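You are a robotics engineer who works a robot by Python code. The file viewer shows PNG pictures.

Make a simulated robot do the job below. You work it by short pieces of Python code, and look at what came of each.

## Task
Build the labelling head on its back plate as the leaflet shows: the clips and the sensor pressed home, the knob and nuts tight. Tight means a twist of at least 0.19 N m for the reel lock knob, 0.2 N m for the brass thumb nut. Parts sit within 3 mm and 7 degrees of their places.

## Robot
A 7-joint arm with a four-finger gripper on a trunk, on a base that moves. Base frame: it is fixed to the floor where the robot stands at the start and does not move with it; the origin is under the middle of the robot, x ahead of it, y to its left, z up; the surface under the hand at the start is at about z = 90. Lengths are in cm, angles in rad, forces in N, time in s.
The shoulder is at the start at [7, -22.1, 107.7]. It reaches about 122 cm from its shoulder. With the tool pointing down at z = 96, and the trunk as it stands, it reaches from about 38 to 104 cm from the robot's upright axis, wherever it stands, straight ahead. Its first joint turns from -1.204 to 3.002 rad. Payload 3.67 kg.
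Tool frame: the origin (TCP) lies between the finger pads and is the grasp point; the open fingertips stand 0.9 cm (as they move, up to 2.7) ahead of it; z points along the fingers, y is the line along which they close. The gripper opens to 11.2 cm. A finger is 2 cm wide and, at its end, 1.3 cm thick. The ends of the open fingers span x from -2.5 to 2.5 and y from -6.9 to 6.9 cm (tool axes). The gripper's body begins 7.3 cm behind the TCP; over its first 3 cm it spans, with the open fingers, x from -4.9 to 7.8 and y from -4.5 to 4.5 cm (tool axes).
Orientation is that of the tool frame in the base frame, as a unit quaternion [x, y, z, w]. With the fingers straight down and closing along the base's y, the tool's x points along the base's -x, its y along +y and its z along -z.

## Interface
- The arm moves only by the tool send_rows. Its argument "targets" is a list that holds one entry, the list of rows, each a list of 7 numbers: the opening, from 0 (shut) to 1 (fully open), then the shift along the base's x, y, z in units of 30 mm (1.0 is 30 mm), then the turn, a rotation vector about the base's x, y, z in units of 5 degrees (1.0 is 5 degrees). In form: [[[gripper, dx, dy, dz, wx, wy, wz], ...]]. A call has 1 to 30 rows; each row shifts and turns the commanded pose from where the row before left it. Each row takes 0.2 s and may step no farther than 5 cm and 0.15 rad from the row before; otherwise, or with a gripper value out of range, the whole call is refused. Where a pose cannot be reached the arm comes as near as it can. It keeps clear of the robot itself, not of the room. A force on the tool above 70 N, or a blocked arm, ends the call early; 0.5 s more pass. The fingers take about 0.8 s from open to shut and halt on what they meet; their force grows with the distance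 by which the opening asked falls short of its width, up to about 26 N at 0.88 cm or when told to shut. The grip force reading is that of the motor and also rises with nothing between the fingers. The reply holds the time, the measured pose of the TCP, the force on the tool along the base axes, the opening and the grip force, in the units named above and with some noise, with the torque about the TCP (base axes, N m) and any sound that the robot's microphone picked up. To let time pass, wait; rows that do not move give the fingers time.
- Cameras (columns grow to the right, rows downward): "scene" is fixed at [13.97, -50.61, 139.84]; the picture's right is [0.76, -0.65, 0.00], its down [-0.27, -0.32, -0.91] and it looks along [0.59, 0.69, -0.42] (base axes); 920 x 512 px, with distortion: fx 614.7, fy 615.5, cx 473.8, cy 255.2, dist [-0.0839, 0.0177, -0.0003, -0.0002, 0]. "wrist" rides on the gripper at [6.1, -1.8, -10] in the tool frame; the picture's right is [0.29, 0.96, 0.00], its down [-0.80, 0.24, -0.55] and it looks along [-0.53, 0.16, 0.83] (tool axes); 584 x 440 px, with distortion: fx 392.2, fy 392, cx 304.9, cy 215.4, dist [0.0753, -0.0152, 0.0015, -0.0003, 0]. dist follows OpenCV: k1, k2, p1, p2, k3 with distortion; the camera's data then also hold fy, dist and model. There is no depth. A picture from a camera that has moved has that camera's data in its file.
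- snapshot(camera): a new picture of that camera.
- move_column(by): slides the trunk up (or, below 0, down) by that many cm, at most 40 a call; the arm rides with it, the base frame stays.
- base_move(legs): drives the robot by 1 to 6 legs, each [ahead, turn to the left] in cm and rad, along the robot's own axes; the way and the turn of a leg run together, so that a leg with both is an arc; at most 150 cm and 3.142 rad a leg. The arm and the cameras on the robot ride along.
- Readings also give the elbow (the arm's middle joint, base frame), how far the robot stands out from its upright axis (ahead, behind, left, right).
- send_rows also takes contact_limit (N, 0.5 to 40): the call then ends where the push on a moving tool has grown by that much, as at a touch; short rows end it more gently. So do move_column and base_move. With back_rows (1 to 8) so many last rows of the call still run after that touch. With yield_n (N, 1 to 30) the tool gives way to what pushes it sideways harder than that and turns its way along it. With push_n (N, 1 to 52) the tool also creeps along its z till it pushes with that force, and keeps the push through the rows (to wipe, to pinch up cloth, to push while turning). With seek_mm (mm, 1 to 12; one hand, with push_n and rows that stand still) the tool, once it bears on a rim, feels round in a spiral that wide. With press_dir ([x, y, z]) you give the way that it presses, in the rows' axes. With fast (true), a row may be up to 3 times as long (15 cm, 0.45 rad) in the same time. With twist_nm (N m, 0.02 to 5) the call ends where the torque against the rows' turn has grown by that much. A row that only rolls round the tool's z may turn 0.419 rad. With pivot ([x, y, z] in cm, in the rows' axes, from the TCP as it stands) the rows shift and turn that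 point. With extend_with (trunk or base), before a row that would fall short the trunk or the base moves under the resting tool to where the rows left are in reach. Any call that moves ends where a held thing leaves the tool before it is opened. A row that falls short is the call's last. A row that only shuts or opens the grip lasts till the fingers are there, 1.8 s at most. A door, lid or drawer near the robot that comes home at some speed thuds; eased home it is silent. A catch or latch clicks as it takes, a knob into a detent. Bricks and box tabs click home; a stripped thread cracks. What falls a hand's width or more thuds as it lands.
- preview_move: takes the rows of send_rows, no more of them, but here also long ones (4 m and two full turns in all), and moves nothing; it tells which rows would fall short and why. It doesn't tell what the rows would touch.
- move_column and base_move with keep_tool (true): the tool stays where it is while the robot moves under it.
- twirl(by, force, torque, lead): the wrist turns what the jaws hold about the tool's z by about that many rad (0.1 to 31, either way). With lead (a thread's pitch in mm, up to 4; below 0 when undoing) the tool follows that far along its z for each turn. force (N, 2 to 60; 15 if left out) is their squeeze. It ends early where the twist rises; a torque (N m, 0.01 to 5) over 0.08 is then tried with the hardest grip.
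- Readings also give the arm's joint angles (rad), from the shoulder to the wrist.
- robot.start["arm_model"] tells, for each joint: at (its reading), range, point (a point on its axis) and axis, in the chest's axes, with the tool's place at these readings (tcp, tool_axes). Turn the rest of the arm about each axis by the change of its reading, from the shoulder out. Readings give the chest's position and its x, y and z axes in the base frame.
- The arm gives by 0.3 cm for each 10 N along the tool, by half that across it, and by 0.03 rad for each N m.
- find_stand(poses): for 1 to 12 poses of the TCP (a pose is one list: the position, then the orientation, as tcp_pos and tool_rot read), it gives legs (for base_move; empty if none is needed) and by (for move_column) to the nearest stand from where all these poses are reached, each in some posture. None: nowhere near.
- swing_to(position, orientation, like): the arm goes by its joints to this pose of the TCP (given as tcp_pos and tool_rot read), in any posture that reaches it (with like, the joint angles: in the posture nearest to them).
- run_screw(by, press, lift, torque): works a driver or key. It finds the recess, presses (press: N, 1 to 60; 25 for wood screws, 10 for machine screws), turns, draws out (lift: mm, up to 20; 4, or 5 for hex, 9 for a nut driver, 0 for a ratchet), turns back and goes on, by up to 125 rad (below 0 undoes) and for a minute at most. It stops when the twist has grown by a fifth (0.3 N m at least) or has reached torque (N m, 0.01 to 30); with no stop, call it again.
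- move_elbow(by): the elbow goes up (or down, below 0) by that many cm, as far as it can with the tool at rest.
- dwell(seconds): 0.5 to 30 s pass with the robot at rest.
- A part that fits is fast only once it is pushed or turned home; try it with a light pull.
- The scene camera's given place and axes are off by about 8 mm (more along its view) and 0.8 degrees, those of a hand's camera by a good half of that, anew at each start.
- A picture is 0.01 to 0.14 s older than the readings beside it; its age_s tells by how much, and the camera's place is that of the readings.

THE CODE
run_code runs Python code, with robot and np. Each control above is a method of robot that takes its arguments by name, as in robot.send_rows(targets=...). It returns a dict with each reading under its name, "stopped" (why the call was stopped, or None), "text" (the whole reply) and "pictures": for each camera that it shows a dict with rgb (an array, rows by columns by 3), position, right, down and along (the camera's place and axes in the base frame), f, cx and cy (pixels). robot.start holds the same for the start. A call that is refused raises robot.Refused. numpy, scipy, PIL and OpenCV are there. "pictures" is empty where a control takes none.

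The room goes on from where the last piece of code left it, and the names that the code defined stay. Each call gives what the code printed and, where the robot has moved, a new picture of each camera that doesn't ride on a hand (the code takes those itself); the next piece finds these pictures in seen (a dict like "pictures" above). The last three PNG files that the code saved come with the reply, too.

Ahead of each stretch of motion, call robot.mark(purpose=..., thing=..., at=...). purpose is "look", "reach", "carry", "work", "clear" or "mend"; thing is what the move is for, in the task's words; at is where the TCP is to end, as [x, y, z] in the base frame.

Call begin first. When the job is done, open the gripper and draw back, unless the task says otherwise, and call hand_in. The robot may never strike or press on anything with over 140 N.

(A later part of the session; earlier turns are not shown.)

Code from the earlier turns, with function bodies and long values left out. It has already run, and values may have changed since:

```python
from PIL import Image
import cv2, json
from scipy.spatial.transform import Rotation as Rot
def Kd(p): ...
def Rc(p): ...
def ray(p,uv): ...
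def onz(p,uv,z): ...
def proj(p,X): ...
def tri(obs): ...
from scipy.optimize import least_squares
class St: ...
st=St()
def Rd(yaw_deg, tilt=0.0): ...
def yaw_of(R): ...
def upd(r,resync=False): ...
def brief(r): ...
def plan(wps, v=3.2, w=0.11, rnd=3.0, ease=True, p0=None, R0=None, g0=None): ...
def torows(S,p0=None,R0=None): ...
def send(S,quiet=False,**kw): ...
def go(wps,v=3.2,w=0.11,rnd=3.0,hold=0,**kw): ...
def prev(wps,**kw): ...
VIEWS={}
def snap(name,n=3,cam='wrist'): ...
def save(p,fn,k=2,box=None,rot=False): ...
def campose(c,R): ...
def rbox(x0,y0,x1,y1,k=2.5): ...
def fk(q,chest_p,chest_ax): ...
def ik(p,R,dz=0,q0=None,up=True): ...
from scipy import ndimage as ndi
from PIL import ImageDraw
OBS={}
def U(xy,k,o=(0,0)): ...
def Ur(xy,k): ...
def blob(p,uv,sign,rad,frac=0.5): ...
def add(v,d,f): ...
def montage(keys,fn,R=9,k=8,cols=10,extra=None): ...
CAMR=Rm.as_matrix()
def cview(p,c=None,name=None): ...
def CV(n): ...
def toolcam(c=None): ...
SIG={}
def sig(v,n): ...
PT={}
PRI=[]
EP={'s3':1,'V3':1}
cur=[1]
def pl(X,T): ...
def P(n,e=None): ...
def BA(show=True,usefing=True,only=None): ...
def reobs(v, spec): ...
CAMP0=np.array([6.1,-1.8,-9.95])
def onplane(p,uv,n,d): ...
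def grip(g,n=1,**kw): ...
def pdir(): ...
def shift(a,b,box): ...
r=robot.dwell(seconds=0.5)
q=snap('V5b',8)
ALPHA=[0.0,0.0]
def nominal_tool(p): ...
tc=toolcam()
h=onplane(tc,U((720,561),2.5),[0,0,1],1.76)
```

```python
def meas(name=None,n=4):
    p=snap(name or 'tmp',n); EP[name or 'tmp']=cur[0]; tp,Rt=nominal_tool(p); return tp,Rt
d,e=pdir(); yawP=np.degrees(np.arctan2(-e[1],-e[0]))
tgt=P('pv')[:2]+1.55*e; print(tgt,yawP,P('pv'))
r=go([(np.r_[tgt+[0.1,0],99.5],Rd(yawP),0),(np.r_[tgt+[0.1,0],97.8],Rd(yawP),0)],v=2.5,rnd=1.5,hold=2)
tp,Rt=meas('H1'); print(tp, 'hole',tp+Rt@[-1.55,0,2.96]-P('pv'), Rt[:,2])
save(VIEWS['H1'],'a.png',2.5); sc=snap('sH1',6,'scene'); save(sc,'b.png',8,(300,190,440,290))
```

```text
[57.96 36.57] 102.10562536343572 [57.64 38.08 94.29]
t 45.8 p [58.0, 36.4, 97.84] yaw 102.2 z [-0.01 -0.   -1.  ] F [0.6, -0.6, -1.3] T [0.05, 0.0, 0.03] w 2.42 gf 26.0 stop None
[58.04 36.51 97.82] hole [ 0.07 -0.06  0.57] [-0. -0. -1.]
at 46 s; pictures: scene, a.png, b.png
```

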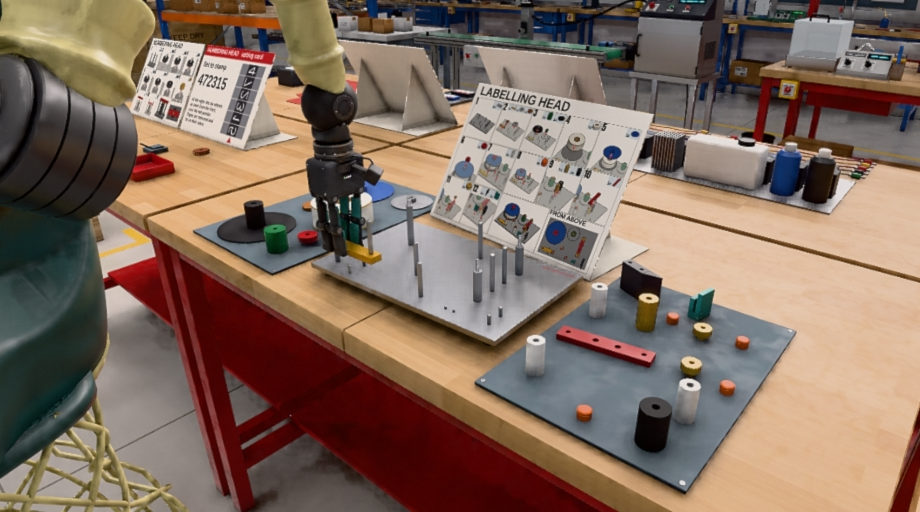

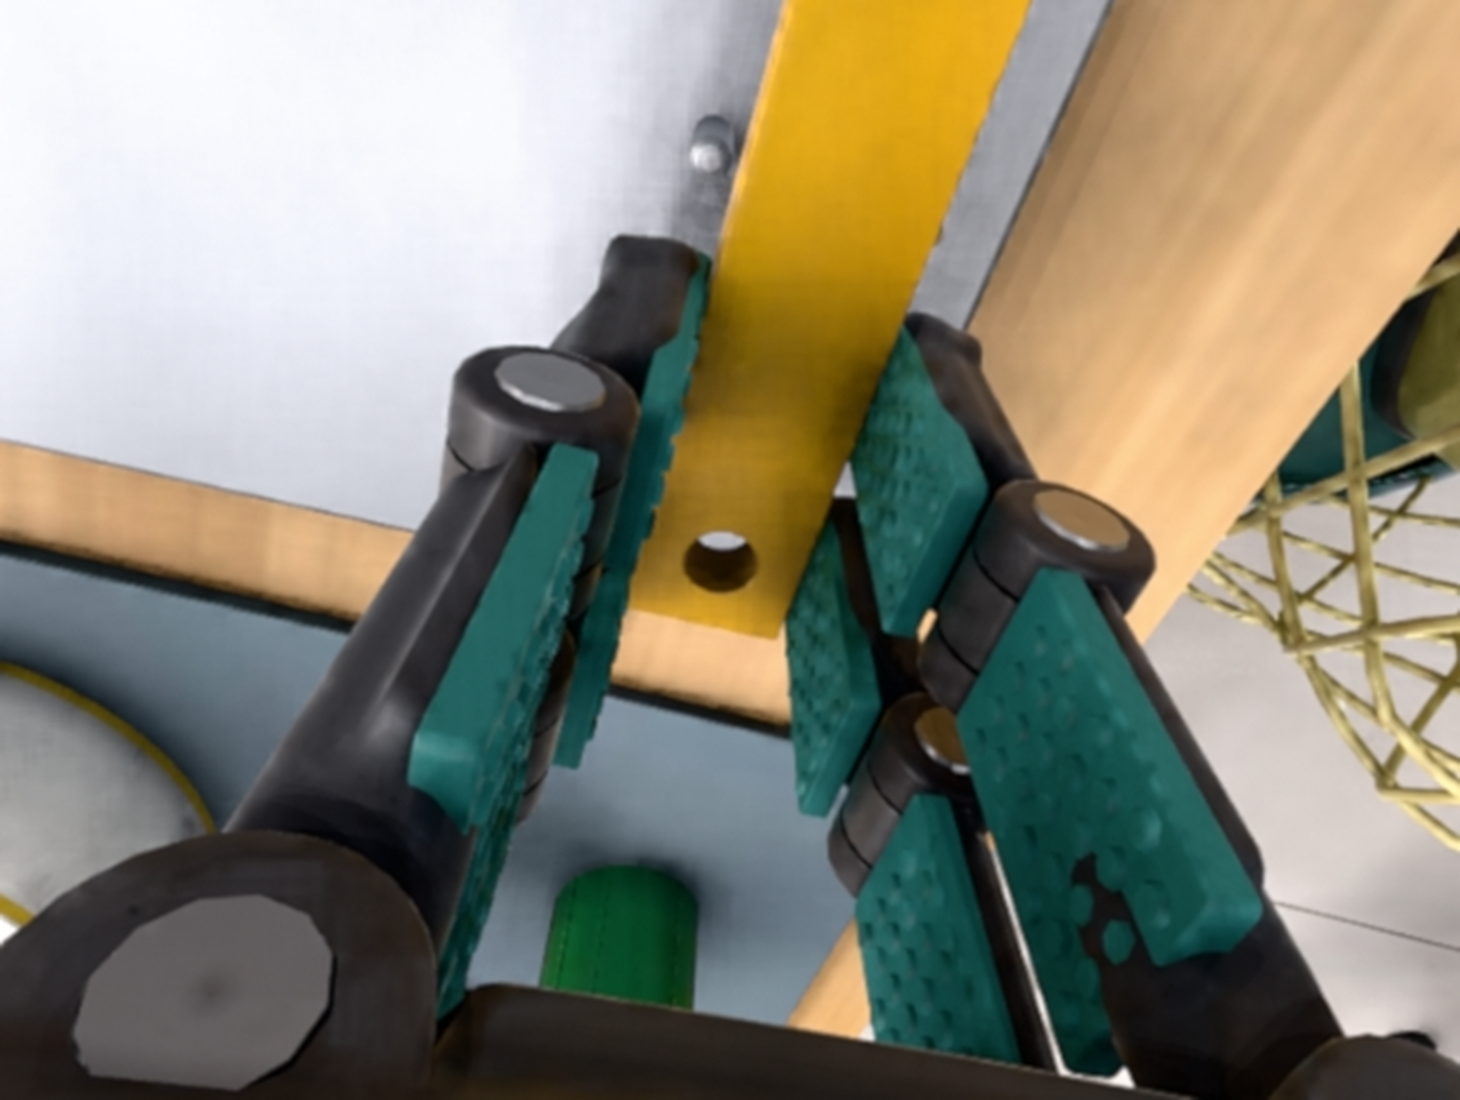

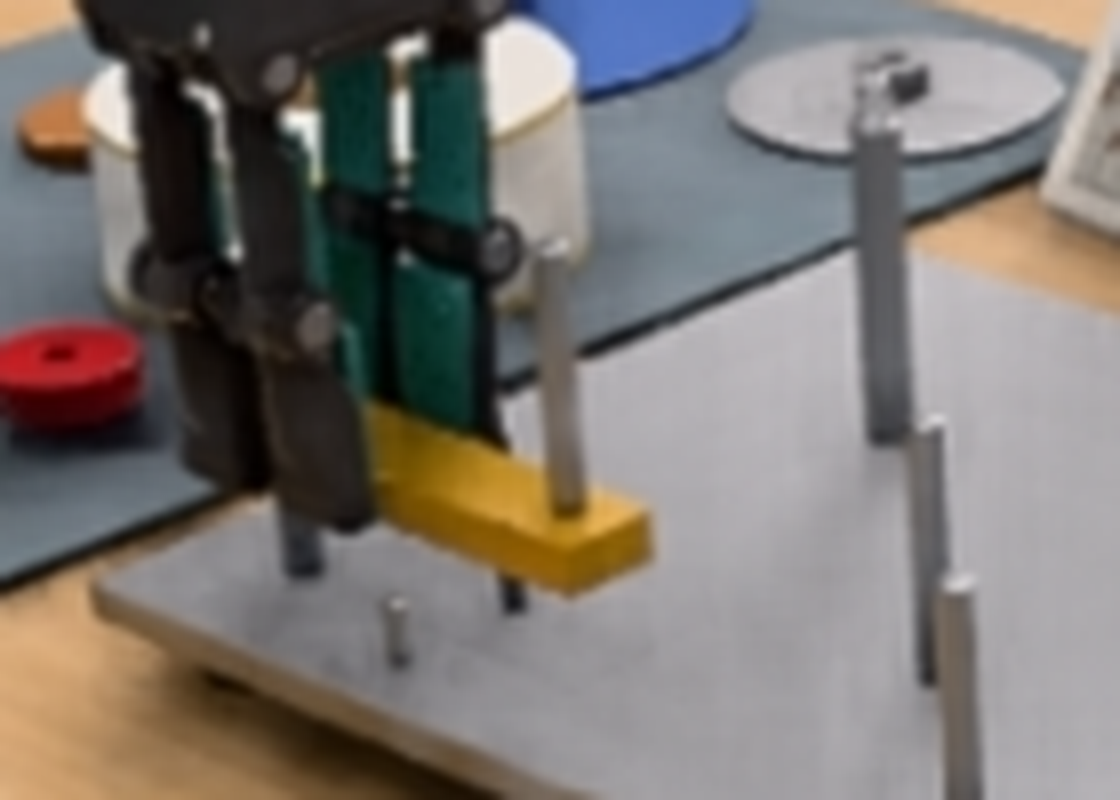

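```python
c=CV('H1'); err=onz(c,U((709,155),2.5),P('stb')[2])-P('stb'); print('seen-model',err)
L=onz(c,[U(x,2.5) for x in [(0,440),(400,526),(1113,0),(968,325)]],P('cFL')[2]); n_=np.array([-e[1],e[0]])
print('left edge off',(L[:2,:2]-P('cFL')[:2])@e,'front edge off',(L[2:,:2]-P('cFL')[:2])@n_)
off=(tp+Rt@[-1.55,0,2.96]-P('pv'))[:2]-0.7*err[:2]; print(off)
aim=st.p[:2]-off
r=go([(np.r_[aim,97.5],None,0),(np.r_[aim,94.7],None,0)],v=0.35,rnd=0.2,contact_limit=5)
print(r['text'])
```

```text
seen-model [0. 0. 0.]
left edge off [-0.15 -0.07] front edge off [-0.03 -0.02]
[ 0.06 -0.06]
t 47.2 p [58.07, 36.59, 97.19] yaw 102.2 z [-0.01 -0.   -1.  ] F [0.0, 0.9, -0.4] T [0.02, 0.02, -0.03] w 2.42 gf 25.7 stop stopped in row 5: the force on the tool changed by as much as was asked; the commanded pose now lies on the row's line, as far along as the tool got
clock: 47.2
tcp_pos: [58.07, 36.59, 97.19]
tool_rot: [0.778, -0.628, -0.002, 0.002]
ft_force: [0.0, 0.9, -0.4]
torque: [0.02, 0.02, -0.03]
width: 2.42
grasp_force: 25.7
joint angles: [2.519, -0.089, -0.012, 2.339, 0.431, -0.199, -1.698]
elbow: [45.64, 33.85, 165.69]
joints allow a turn about the tool's z of: [1.222, -2.967]
trunk travel left (down, up): [-70.6, 13.4]
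robot x, y, heading: [1.77, 31.5, 0.461]
stands out: [58.7, 28.0, 30.0, 30.0]
chest position: [1.8, 31.64, 125.69]
chest axes: [[0.8933, 0.4495, 0.0], [-0.4495, 0.8933, 0.0002], [0.0001, -0.0002, 1.0]]
stopped in row 5: the force on the tool changed by as much as was asked; the commanded pose now lies on the row's line, as far along as the tool got
at 47 s; pictures: scene
```

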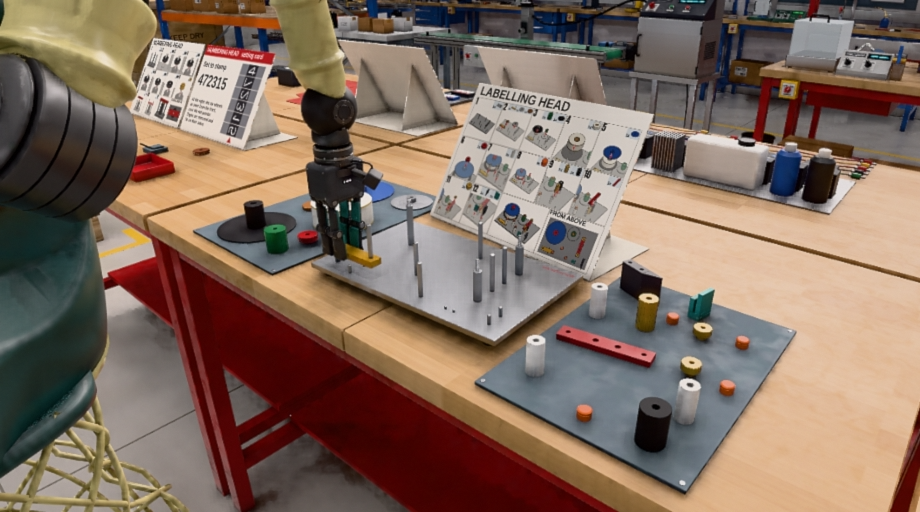

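```python
st.p=np.r_[aim,st.mp[2]]; st.R=Rd(yawP)
tp,Rt=meas('H2'); print('before',tp,tp+Rt@[-1.55,0,2.96]-P('pv'))
def seek(push=8,mm=3,n=2,**kw):
    g=st.g
    r=robot.send_rows(targets=[[[g,0,0,0,0,0,0]]*n],push_n=push,seek_mm=mm,**kw); R=st.R; upd(r,True); st.R=R
    brief(r); print([l for l in r['text'].split('\n') if not any(l.startswith(k) for k in ('clock','tcp_pos','tool_rot','ft_force','torque','width','grasp','joint','elbow','trunk','robot x','stands','chest'))])
    return r
robot.mark(purpose='work',thing='yellow dancer arm',at=[float(aim[0]),float(aim[1]),95.0])
r=seek(8,3)
tp,Rt=meas('H3'); print('after',tp,tp+Rt@[-1.55,0,2.96]-P('pv')); save(VIEWS['H3'],'a.png',2.5)
```

```text
before [57.99 36.59 97.14] [ 0.01  0.02 -0.11]
t 51.3 p [57.89, 36.85, 95.1] yaw 102.3 z [-0. -0. -1.] F [0.2, -1.3, 0.9] T [0.04, 0.02, 0.0] w 2.42 gf 25.3 stop stopped in row 2: it sank and bears again, or is held from two sides; the commanded pose is now the measured one
['mean force: [0.18, 0.99, 2.08]', 'the tool went since the first touch: [-0.08, 0.08, -1.89]', 'stopped in row 2: it sank and bears again, or is held from two sides; the commanded pose is now the measured one']
after [57.96 36.82 95.08] [-0.02  0.24 -2.17]
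at 51 s; pictures: scene, a.png
```

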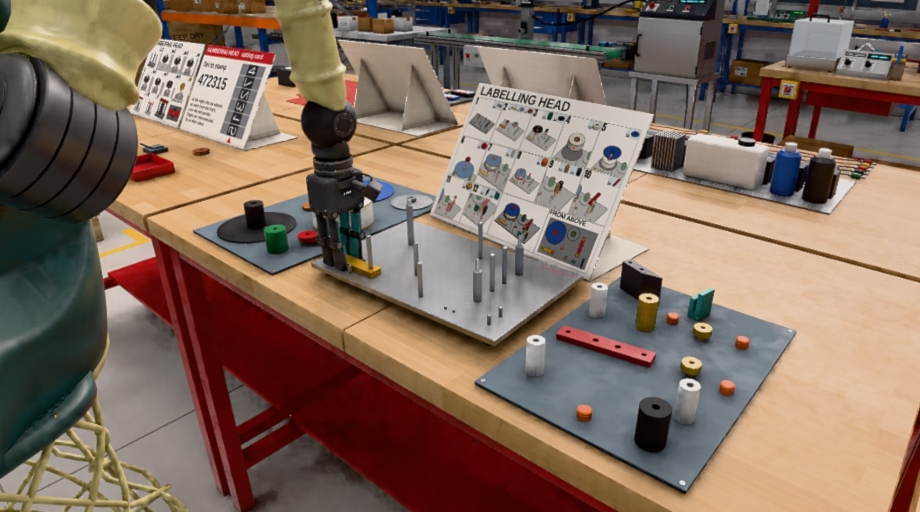

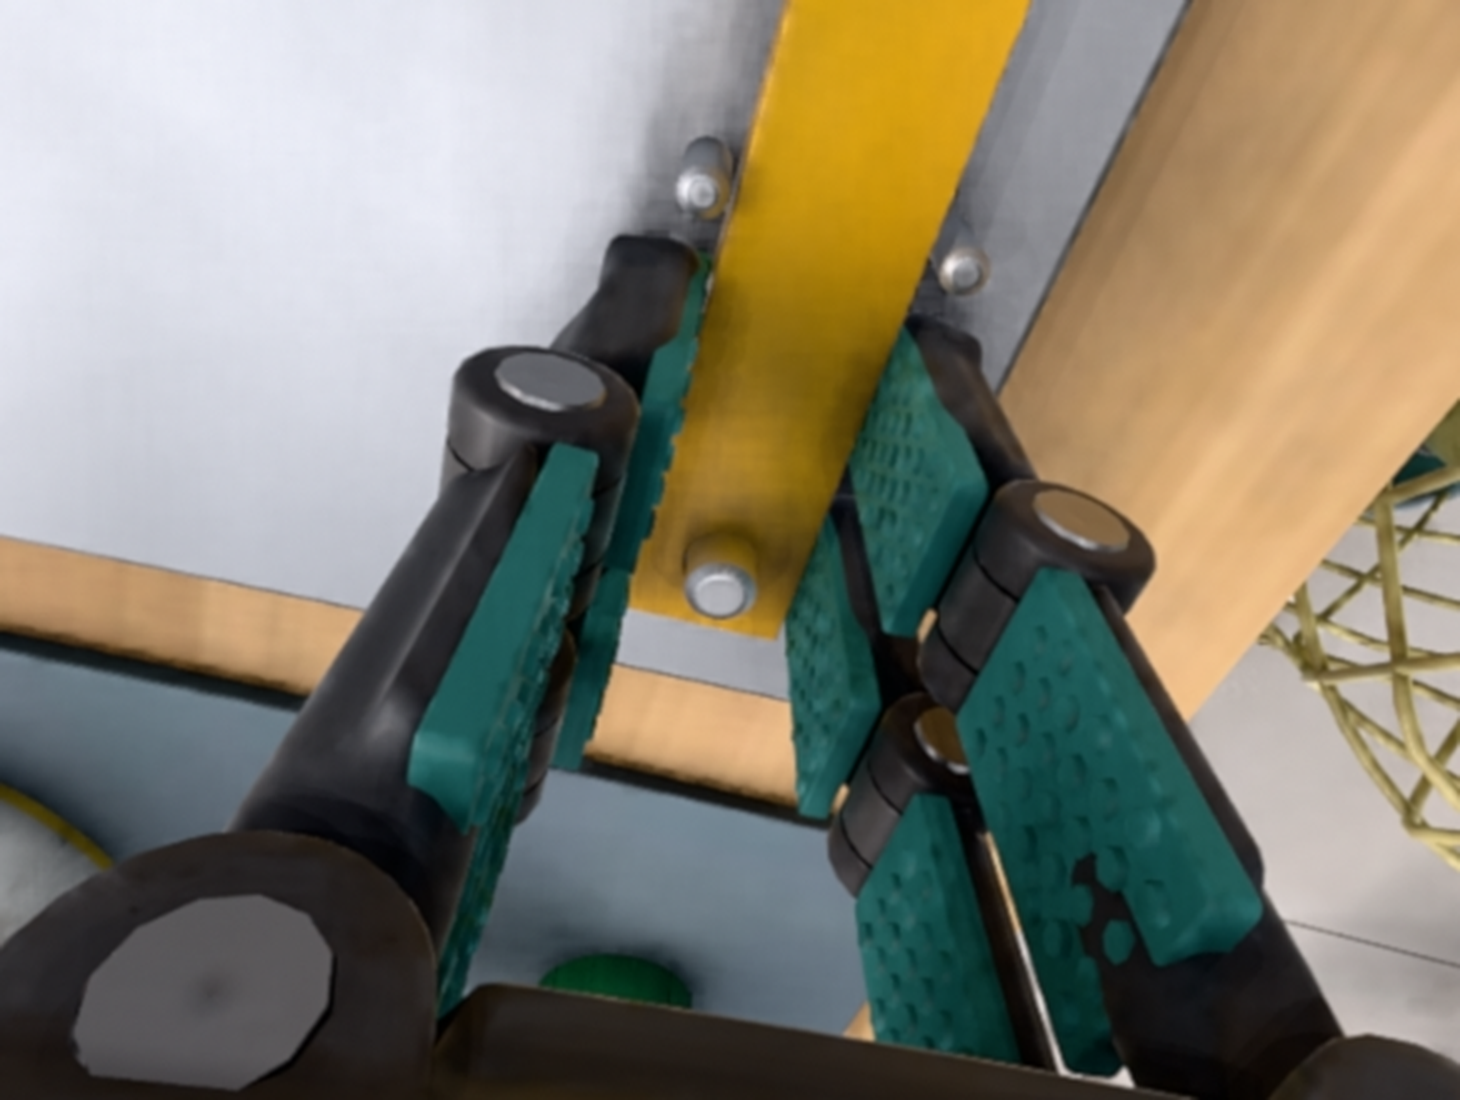

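```python
add('H3',dict(pv=(719,592),stb=(701,191),stf=(964,271)),lambda x:U(x,2.5)); add('H1',dict(stb=(709,156)),lambda x:U(x,2.5))
for n in('pv','stb','stf'): SIG['H3',n]=0.8
robot.mark(purpose='clear',thing='yellow dancer arm',at=[float(st.p[0]),float(st.p[1]),101.])
p0=st.p.copy()
r=grip(0.33,1)
robot.mark(purpose='reach',thing='brown friction washer',at=[69.,71.,100.])
r=go([(p0+[0,0,7],None,0.4),([65,53,112],Rd(80),1.0)],v=3.2,rnd=2.5,hold=3)
p=snap('V6',8); EP['V6']=1; save(p,'a.png',2.5)
```

```text
t 51.8 p [57.92, 36.84, 95.09] yaw 102.2 z [-0. -0. -1.] F [0.1, 0.0, -0.5] T [0.0, -0.02, 0.01] w 3.68 gf 0.1 stop None
t 54.7 p [64.97, 52.94, 112.06] yaw 80.0 z [-0.   -0.01 -1.  ] F [-1.5, 0.1, 0.4] T [-0.01, 0.03, 0.0] w 11.18 gf 0.1 stop None
at 55 s; pictures: scene, a.png
```

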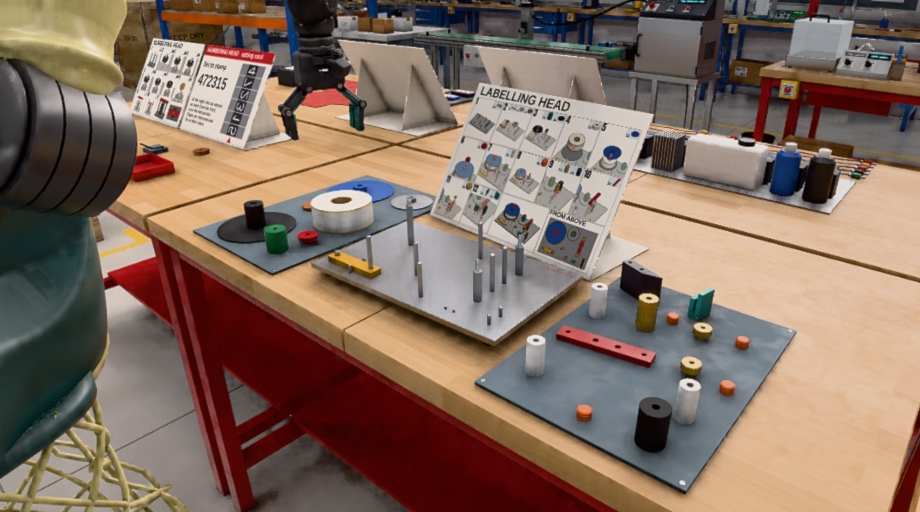

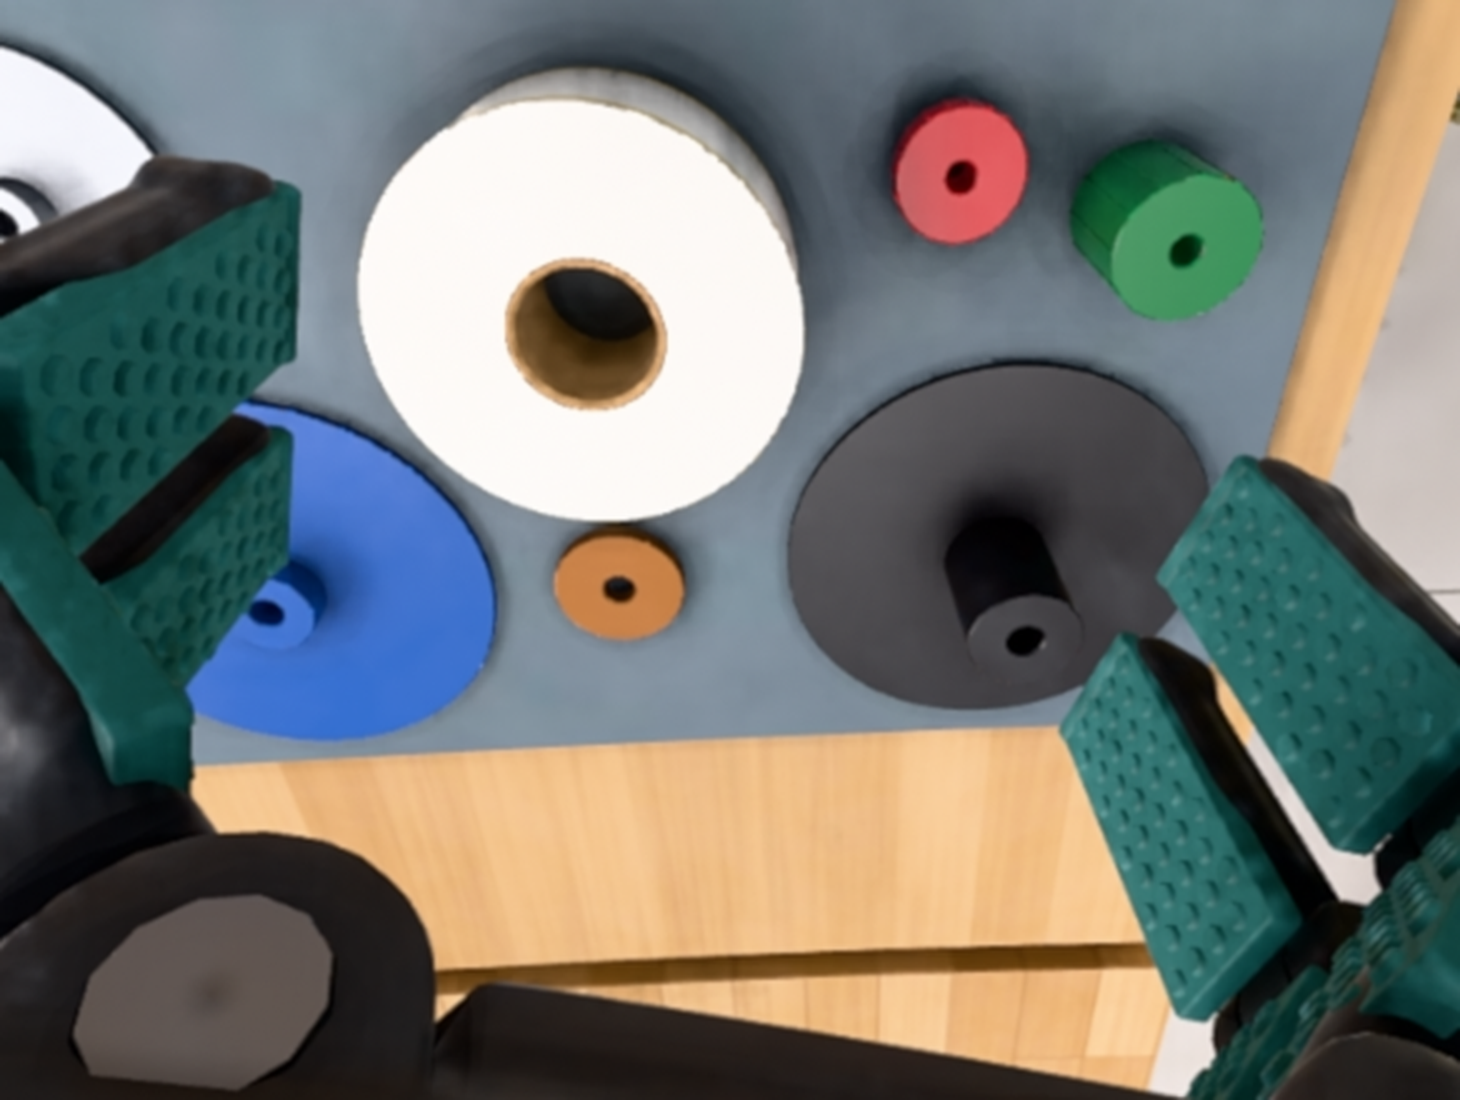

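```python
def cedges(p,X,r,d=3,arc=(0,360),N=72,minmag=4):
    img=p['rgb'].astype(np.float32); th=np.radians(np.linspace(arc[0],arc[1],N,endpoint=False)); D=np.c_[np.cos(th),np.sin(th),0*th]
    u=proj(p,X+r*D); th2=th+0.01; t=proj(p,X+r*np.c_[np.cos(th2),np.sin(th2),0*th])-u; n=np.c_[t[:,1],-t[:,0]]; n/=np.linalg.norm(n,axis=1,keepdims=True)
    s=np.arange(-d-1,d+1.01,0.25); G=u[:,None]+s[None,:,None]*n[:,None]
    prof=np.stack([ndi.map_coordinates(img[...,k],[G[...,1],G[...,0]],order=1,mode='nearest') for k in range(3)],-1)
    g=np.linalg.norm(ndi.gaussian_filter1d(prof,2.0,axis=1,order=1),axis=2)*4; g[:,:4]=0; g[:,-4:]=0
    i=g.argmax(1); m=g.max(1); so=[]
    for a,b in zip(g,i):
        w=np.clip(a[max(b-4,0):b+5]-0.5*a[b],0,None); so.append((w*s[max(b-4,0):b+5]).sum()/max(w.sum(),1e-9))
    E=u+np.array(so)[:,None]*n; H,W=img.shape[:2]
    ok=(m>minmag)&(u[:,0]>2)&(u[:,0]<W-3)&(u[:,1]>2)&(u[:,1]<H-3)
    return E[ok]
def cfit(p,X,r,d=3,arc=(0,360),fixr=False,minmag=4,ret=False):
    X=np.array(X,float)
    for it in range(3):
        E=cedges(p,X,r,d if it==0 else min(d,2),arc,minmag=minmag); Q=onz(p,E,X[2])[:,:2]; sc=np.linalg.norm(X-p['position'])/p['f']
        r0=r; s=least_squares(lambda x:np.linalg.norm(Q-x[:2],axis=1)-(r0 if fixr else x[2]),[X[0],X[1],r],loss='cauchy',f_scale=0.3*sc)
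        X=np.r_[s.x[:2],X[2]]; r=r0 if fixr else s.x[2]
    return X,round(float(r),3),round(float(np.median(np.abs(s.fun))/sc),2),len(E)
def overlay(p,circles=(),pts=(),lines=(),fn='a.png',k=2.5,box=None):
    im=Image.fromarray(p['rgb']); o=np.array(box[:2]) if box else np.zeros(2)
    if box: im=im.crop(box)
    im=im.resize((int(im.width*k),int(im.height*k)),Image.LANCZOS); d=ImageDraw.Draw(im); th=np.linspace(0,2*np.pi,40)
    f=lambda X:(np.reshape(proj(p,X),(-1,2))+0.5-o)*k
    for X,r in circles:
        for q in f(np.array(X)+r*np.c_[np.cos(th),np.sin(th),0*th]): d.ellipse([q[0]-1,q[1]-1,q[0]+1,q[1]+1],fill=(255,0,255))
    for X in pts:
        q=f(X)[0]; d.line([q[0]-5,q[1],q[0]+5,q[1]],fill=(0,255,0)); d.line([q[0],q[1]-5,q[0],q[1]+5],fill=(0,255,0))
    for A,B in lines:
        for q in f(np.linspace(A,B,14)): d.ellipse([q[0]-1,q[1]-1,q[0]+1,q[1]+1],fill=(0,255,255))
    im.save(fn)
add('V6',dict(kn=(961,177,-1,10),gr=(1186,250,-1,11),hb=(1024,641,-1,11),ck=(619,589,-1,9),bl=(265,613,-1,10),ro=(586,334)),lambda x:U(x,2.5))
add('s2',dict(kn=(736,415,-1,3),gr=(540,382,-1,3),hb=(409,229,-1,4),bl=(1050,124,-1,3.5),ro=(938,212)),lambda x:U(x,6,(185,165)))
for it in range(2):
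    Xr=tri([(CV('V6'),OBS['V6','ro']),(CV('s2'),OBS['s2','ro'])])[0]
    f1=cfit(CV('V6'),Xr,2.0,d=2); f2=cfit(CV('V6'),f1[0],5.8,d=8); f3=cfit(CV('s2'),f1[0],f2[1],d=2); print(f1,f2,f3)
    OBS['V6','ro']=proj(CV('V6'),f2[0]); OBS['s2','ro']=proj(CV('s2'),f3[0])
PRI.append(lambda D,c:(np.array([D['cFR'][2]-92.12])/0.05))
BA(only=['V6','H3'])
c=CV('V6')
M={}
M['ro']=cfit(c,PT['ro'],f2[1]); M['core']=cfit(c,PT['ro'],2.0,d=1.5); M['kn']=cfit(c,PT['kn'],1.8,d=4); M['gr']=cfit(c,PT['gr'],1.8,d=4); M['hb']=cfit(c,PT['hb'],1.8,d=3,minmag=2); M['bl']=cfit(c,PT['bl'],1.6,d=4,minmag=2)
M['ck']=cfit(c,onz(c,OBS['V6','ck'],91.2),2.2,d=4); M['hbf']=cfit(c,np.r_[PT['hb'][:2],90.7],7.2,d=6); M['blf']=cfit(c,np.r_[PT['bl'][:2],90.7],7.2,d=6,arc=(110,270))
for n in('kn','gr','hb','bl'): M[n+'h']=cfit(c,PT[n],0.45,d=2)
M['ckh']=cfit(c,M['ck'][0],0.55,d=2)
for n in M: print(n,M[n])
overlay(c,[(m[0],m[1]) for m in M.values()],fn='a.png')
overlay(CV('s2'),[(m[0],m[1]) for m in M.values()],fn='b.png',k=6,box=(185,165,445,285))
```

```text
(array([69.19, 57.47, 95.33]), 2.014, 0.18, 72) (array([69.19, 57.51, 95.33]), 6.22, 0.12, 72) (array([69.14, 57.53, 95.33]), 6.242, 0.23, 72)
(array([69.19, 57.47, 95.33]), 2.014, 0.17, 72) (array([69.19, 57.51, 95.33]), 6.221, 0.12, 72) (array([69.14, 57.55, 95.33]), 6.242, 0.23, 72)
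cost 46.9 n 195 wt [ 0.39 -0.05  0.02] [0.04 0.03 0.07] wr [-0.48  0.01  0.07] [0.08 0.09 0.07] 
st [ 0.62 -0.66 -0.8 ] sr [-0.26  0.55  0.5 ] fg [-0.03 -0.01  0.02 -0.03] T {1: (array([ 0.88, -1.17]), 1.69)}
H3 [-0.02 -0.03  0.  ] [-0.  0. -0.]
V6 [-0.01 -0.   -0.02] [-0.01 -0.    0.02]
bl [81.08 71.06 92.27] [0.13 0.19 0.2 ] {'V6': (0.0, 0.0), 's2': (0.2, -0.0)}
gr [52.8  53.37 94.81] [0.06 0.06 0.1 ] {'V6': (-0.0, -0.0), 's2': (-0.1, -0.1)}
hb [53.98 66.63 95.83] [0.07 0.1  0.12] {'V6': (-0.0, -0.1), 's2': (-0.2, -0.1)}
kn [58.81 52.65 92.21] [0.05 0.06 0.11] {'V6': (0.0, 0.0), 's2': (0.0, 0.0)}
pv [57.66 38.17 94.2 ] [0.05 0.08 0.1 ] {'H3': (0.1, 0.2), 'V1': (0.0, 0.2), 's2': (0.1, 0.3), 's3': (0.1, -0.0)}
ro [69.17 57.52 95.31] [0.05 0.08 0.13] {'V6': (0.1, 0.0), 's2': (0.2, -0.0)}
stb [60.25 33.65 93.65] [0.04 0.05 0.09] {'H1': (-0.2, 0.2), 'H3': (0.2, -0.4), 'V1': (-0.0, -0.1), 's2': (-0.2, 0.1), 's3': (0.0, -0.5)}
stf [57.14 32.99 93.65] [0.05 0.06 0.09] {'H3': (0.0, 0.1), 'V1': (0.0, 0.1), 's2': (-0.2, 0.1), 's3': (0.3, 0.2)}
ro (array([69.17, 57.52, 95.31]), 6.218, 0.12, 72)
core (array([69.18, 57.47, 95.31]), 2.013, 0.17, 72)
kn (array([58.8 , 52.65, 92.21]), 1.87, 0.09, 72)
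gr (array([52.8 , 53.4 , 94.81]), 1.994, 0.25, 72)
hb (array([54.01, 66.64, 95.83]), 1.926, 0.26, 61)
bl (array([81.09, 71.09, 92.27]), 1.658, 0.32, 72)
ck (array([68.26, 69.44, 91.2 ]), 2.476, 0.06, 72)
hbf (array([53.97, 66.7 , 90.7 ]), 7.979, 0.52, 72)
blf (array([81.19, 71.23, 90.7 ]), 8.007, 0.1, 72)
knh (array([58.8 , 52.66, 92.21]), 0.456, 0.06, 72)
grh (array([52.8 , 53.37, 94.81]), 0.435, 0.19, 72)
hbh (array([53.95, 66.66, 95.83]), 0.642, 0.09, 72)
blh (array([81.08, 71.08, 92.27]), 0.593, 0.08, 72)
ckh (array([68.26, 69.43, 91.2 ]), 0.611, 0.04, 72)
at 55 s; pictures: a.png, b.png
```

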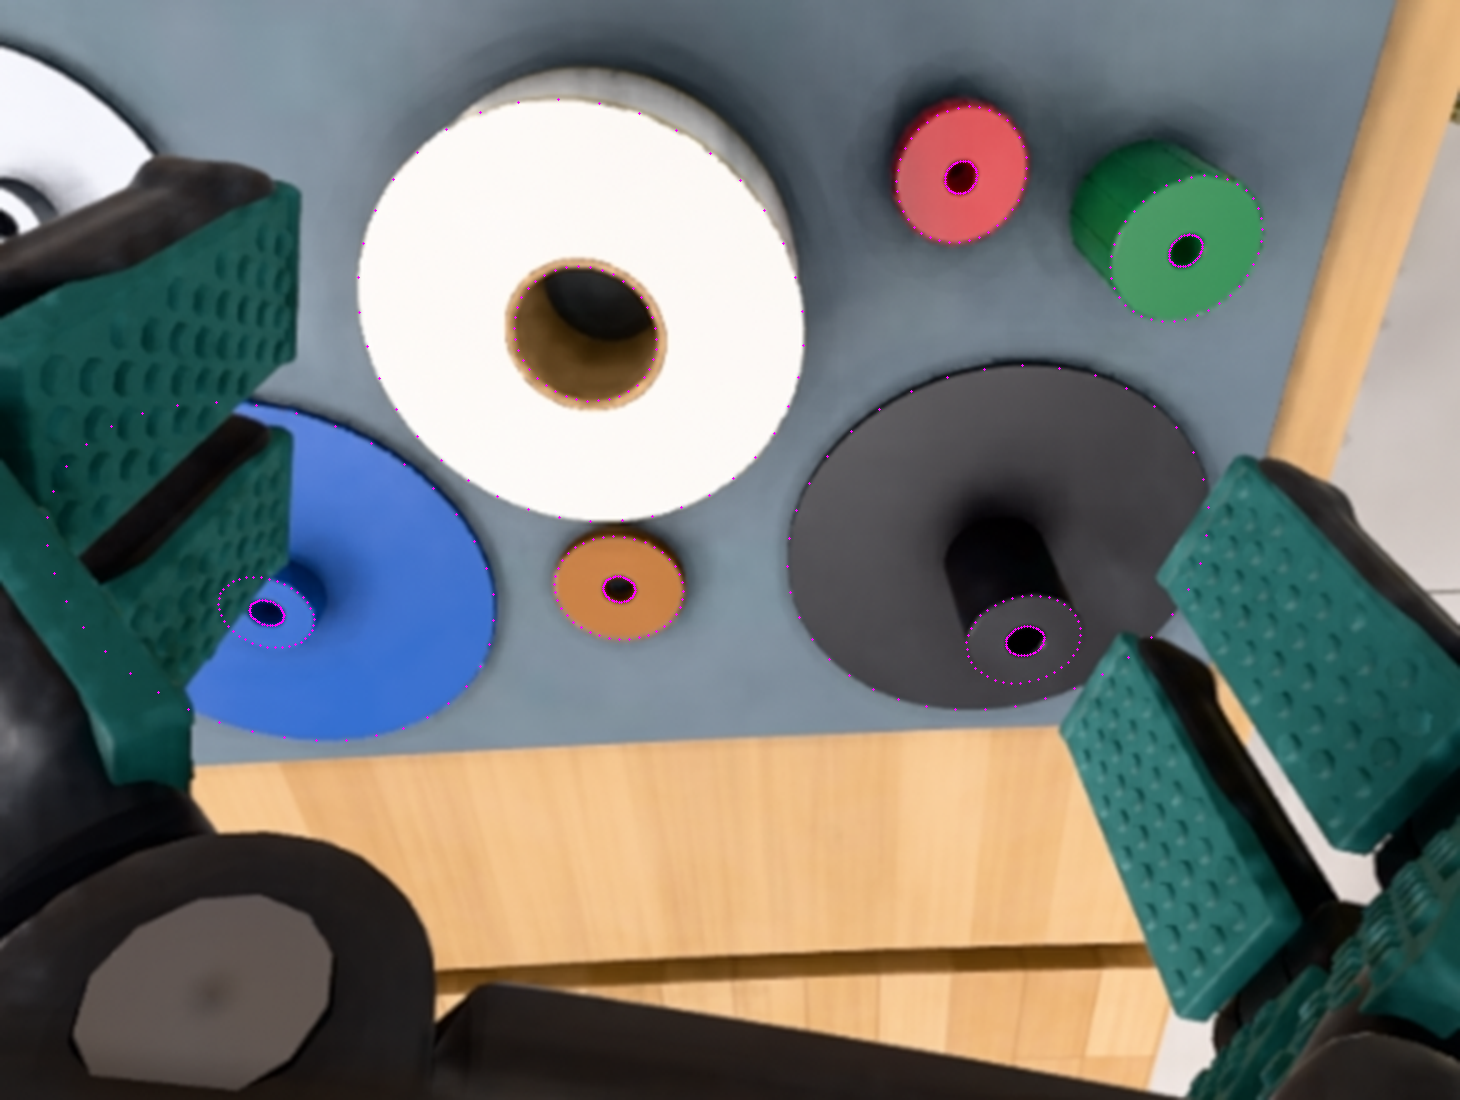

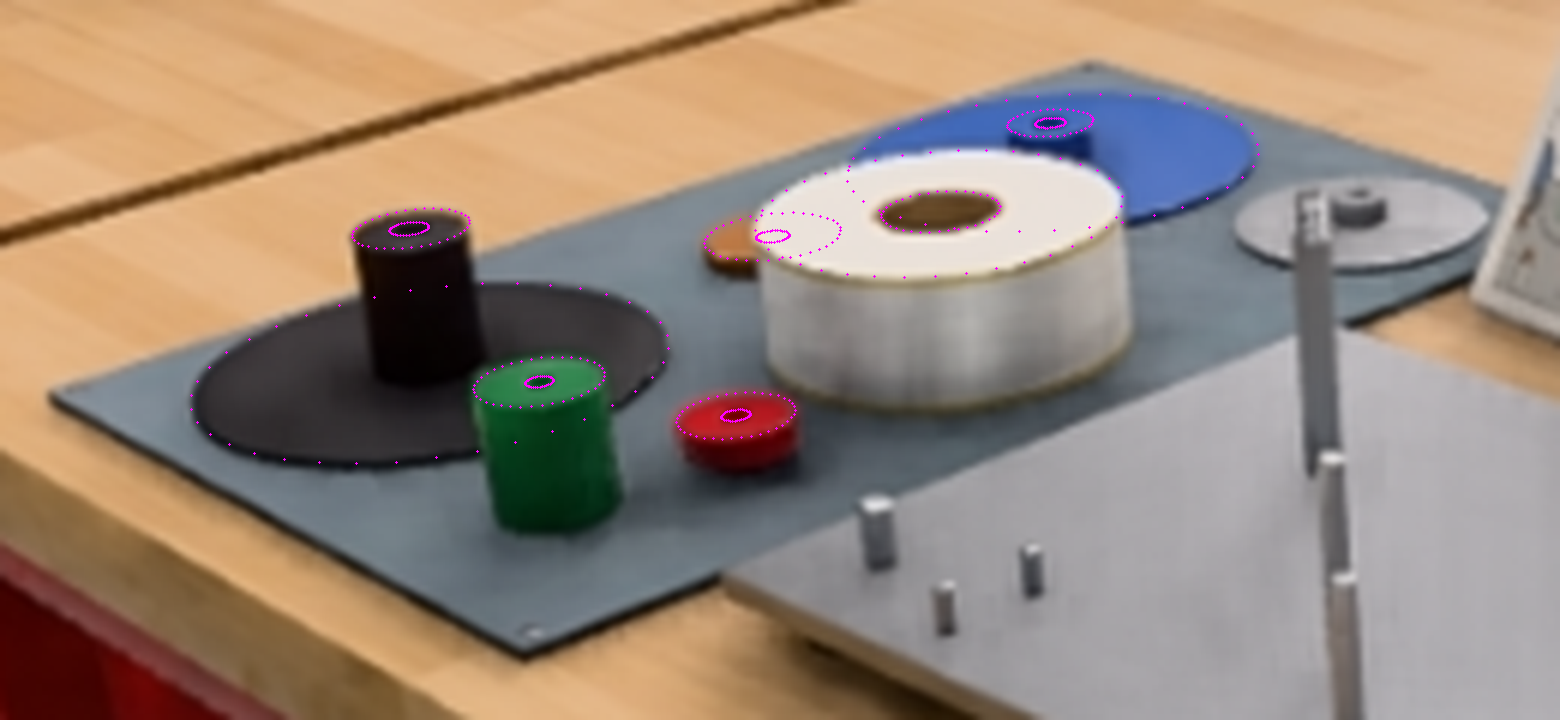

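```python
tc=toolcam()
for x in (2.55,2.8): print(onplane(tc,U((207,990),2.5),[1,0,0],x))
print('knuckle w2.42',onplane(tc,U((1081,519),2.5),[1,0,0],2.55),onplane(tc,U((549,381),2.5),[1,0,0],2.55))
def tipz(w,y0=2.6):
    L=((7.02-y0)**2+1.8**2)/(2*1.8); d=w/2+1.42-y0; return 2.7-(L-np.sqrt(L*L-d*d))
print([round(tipz(w),2) for w in (0,1,2.4,3.4,5,6.2,8,10,11,11.2)])
ck=M['ck'][0].copy()
robot.mark(purpose='reach',thing='brown friction washer',at=[float(ck[0]),float(ck[1]),93.1])
r=go([(np.r_[ck[:2],103],Rd(90),0.56),(np.r_[ck[:2],97.0],None,0.56)],v=3.0,rnd=2.5,hold=3)
p=snap('V7',6); EP['V7']=1; c=CV('V7'); f=cfit(c,ck,2.48,d=6); fh=cfit(c,f[0],0.61); print(f,fh,c['tp'],st.p)
overlay(c,[(f[0],f[1]),(fh[0],fh[1])])
```

```text
[ 2.55 -2.82 -7.7 ]
[ 2.8  -2.76 -7.85]
knuckle w2.42 [ 2.55  2.53 -2.07] [ 2.55 -2.54 -2.11]
[np.float64(2.59), np.float64(2.66), np.float64(2.7), np.float64(2.68), np.float64(2.56), np.float64(2.4), np.float64(2.04), np.float64(1.42), np.float64(1.0), np.float64(0.9)]
t 57.4 p [68.34, 69.3, 96.98] yaw 90.3 z [-0.   -0.01 -1.  ] F [-0.4, 0.5, -0.2] T [-0.03, 0.01, -0.04] w 6.26 gf 0.1 stop None
Traceback (most recent call last):
  File "code35", line 11, in <module>
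    p=snap('V7',6); EP['V7']=1; c=CV('V7'); f=cfit(c,ck,2.48,d=6); fh=cfit(c,f[0],0.61); print(f,fh,c['tp'],st.p)
                                                                      ~~~~^^^^^^^^^^^^^
  File "code34", line 17, in cfit
    E=cedges(p,X,r,d if it==0 else min(d,2),arc,minmag=minmag); Q=onz(p,E,X[2])[:,:2]; sc=np.linalg.norm(X-p['position'])/p['f']
                                                                  ~~~^^^^^^^^^^
  File "code2", line 12, in onz
    v=ray(p,uv); o=np.array(p['position'],float)
  File "code2", line 8, in ray
    K,d=Kd(p); n=cv2.undistortPointsIter(np.array(uv,float).reshape(-1,1,2),K,d,None,None,(3,50,1e-9)).reshape(-1,2)
                 ~~~~~~~~~~~~~~~~~~~~~~~^^^^^^^^^^^^^^^^^^^^^^^^^^^^^^^^^^^^^^^^^^^^^^^^^^^^^^^^^^^^^^
cv2.error: OpenCV(4.12.0) /io/opencv/modules/calib3d/src/undistort.dispatch.cpp:347: error: (-215:Assertion failed) CV_IS_MAT(_src) && CV_IS_MAT(_dst) && (_src->rows == 1 || _src->cols == 1) && (_dst->rows == 1 || _dst->cols == 1) && _src->cols + _src->rows - 1 == _dst->rows + _dst->cols - 1 && (CV_MAT_TYPE(_src->type) == CV_32FC2 || CV_MAT_TYPE(_src->type) == CV_64FC2) && (CV_MAT_TYPE(_dst->type) == CV_32FC2 || CV_MAT_TYPE(_dst->type) == CV_64FC2) in function 'cvUndistortPointsInternal'
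at 57 s; pictures: scene
```

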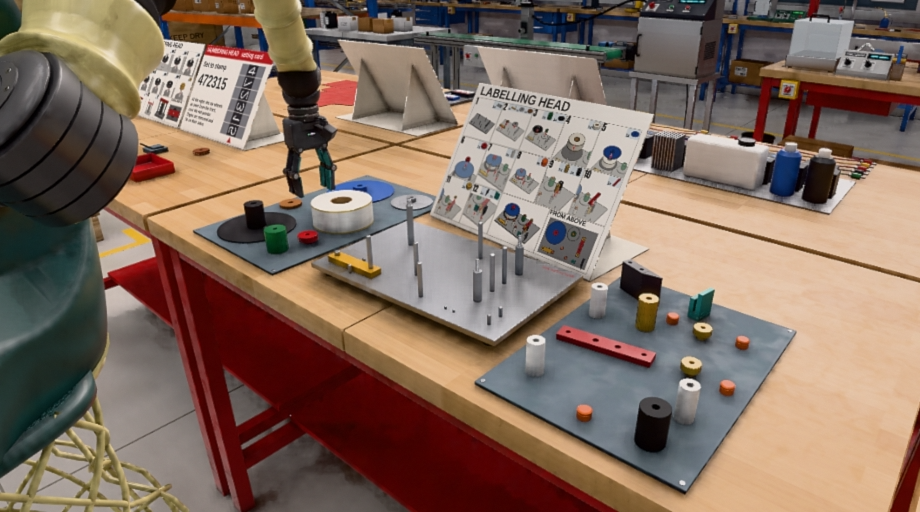

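```python
save(VIEWS['V7'],'a.png',2.5); sc=snap('s7',8,'scene'); save(sc,'b.png',6,(185,145,445,285)); print(st.last['text'])
```

```text
clock: 57.4
tcp_pos: [68.34, 69.3, 96.98]
tool_rot: [0.709, -0.705, 0.002, 0.004]
ft_force: [-0.4, 0.5, -0.2]
mean force: [0.19, -0.08, -0.23]
torque: [-0.03, 0.01, -0.04]
width: 6.26
grasp_force: 0.1
joint angles: [2.272, -0.239, 0.271, 1.616, -0.098, -0.646, -0.675]
elbow: [48.27, 45.0, 155.58]
joints allow a turn about the tool's z of: [0.349, -2.967]
trunk travel left (down, up): [-70.6, 13.4]
robot x, y, heading: [1.77, 31.5, 0.461]
stands out: [83.3, 28.0, 30.0, 30.3]
chest position: [1.94, 31.61, 125.84]
chest axes: [[0.8933, 0.4494, -0.0003], [-0.4494, 0.8933, 0.0002], [0.0004, 0.0, 1.0]]
at 57 s; pictures: a.png, b.png
```

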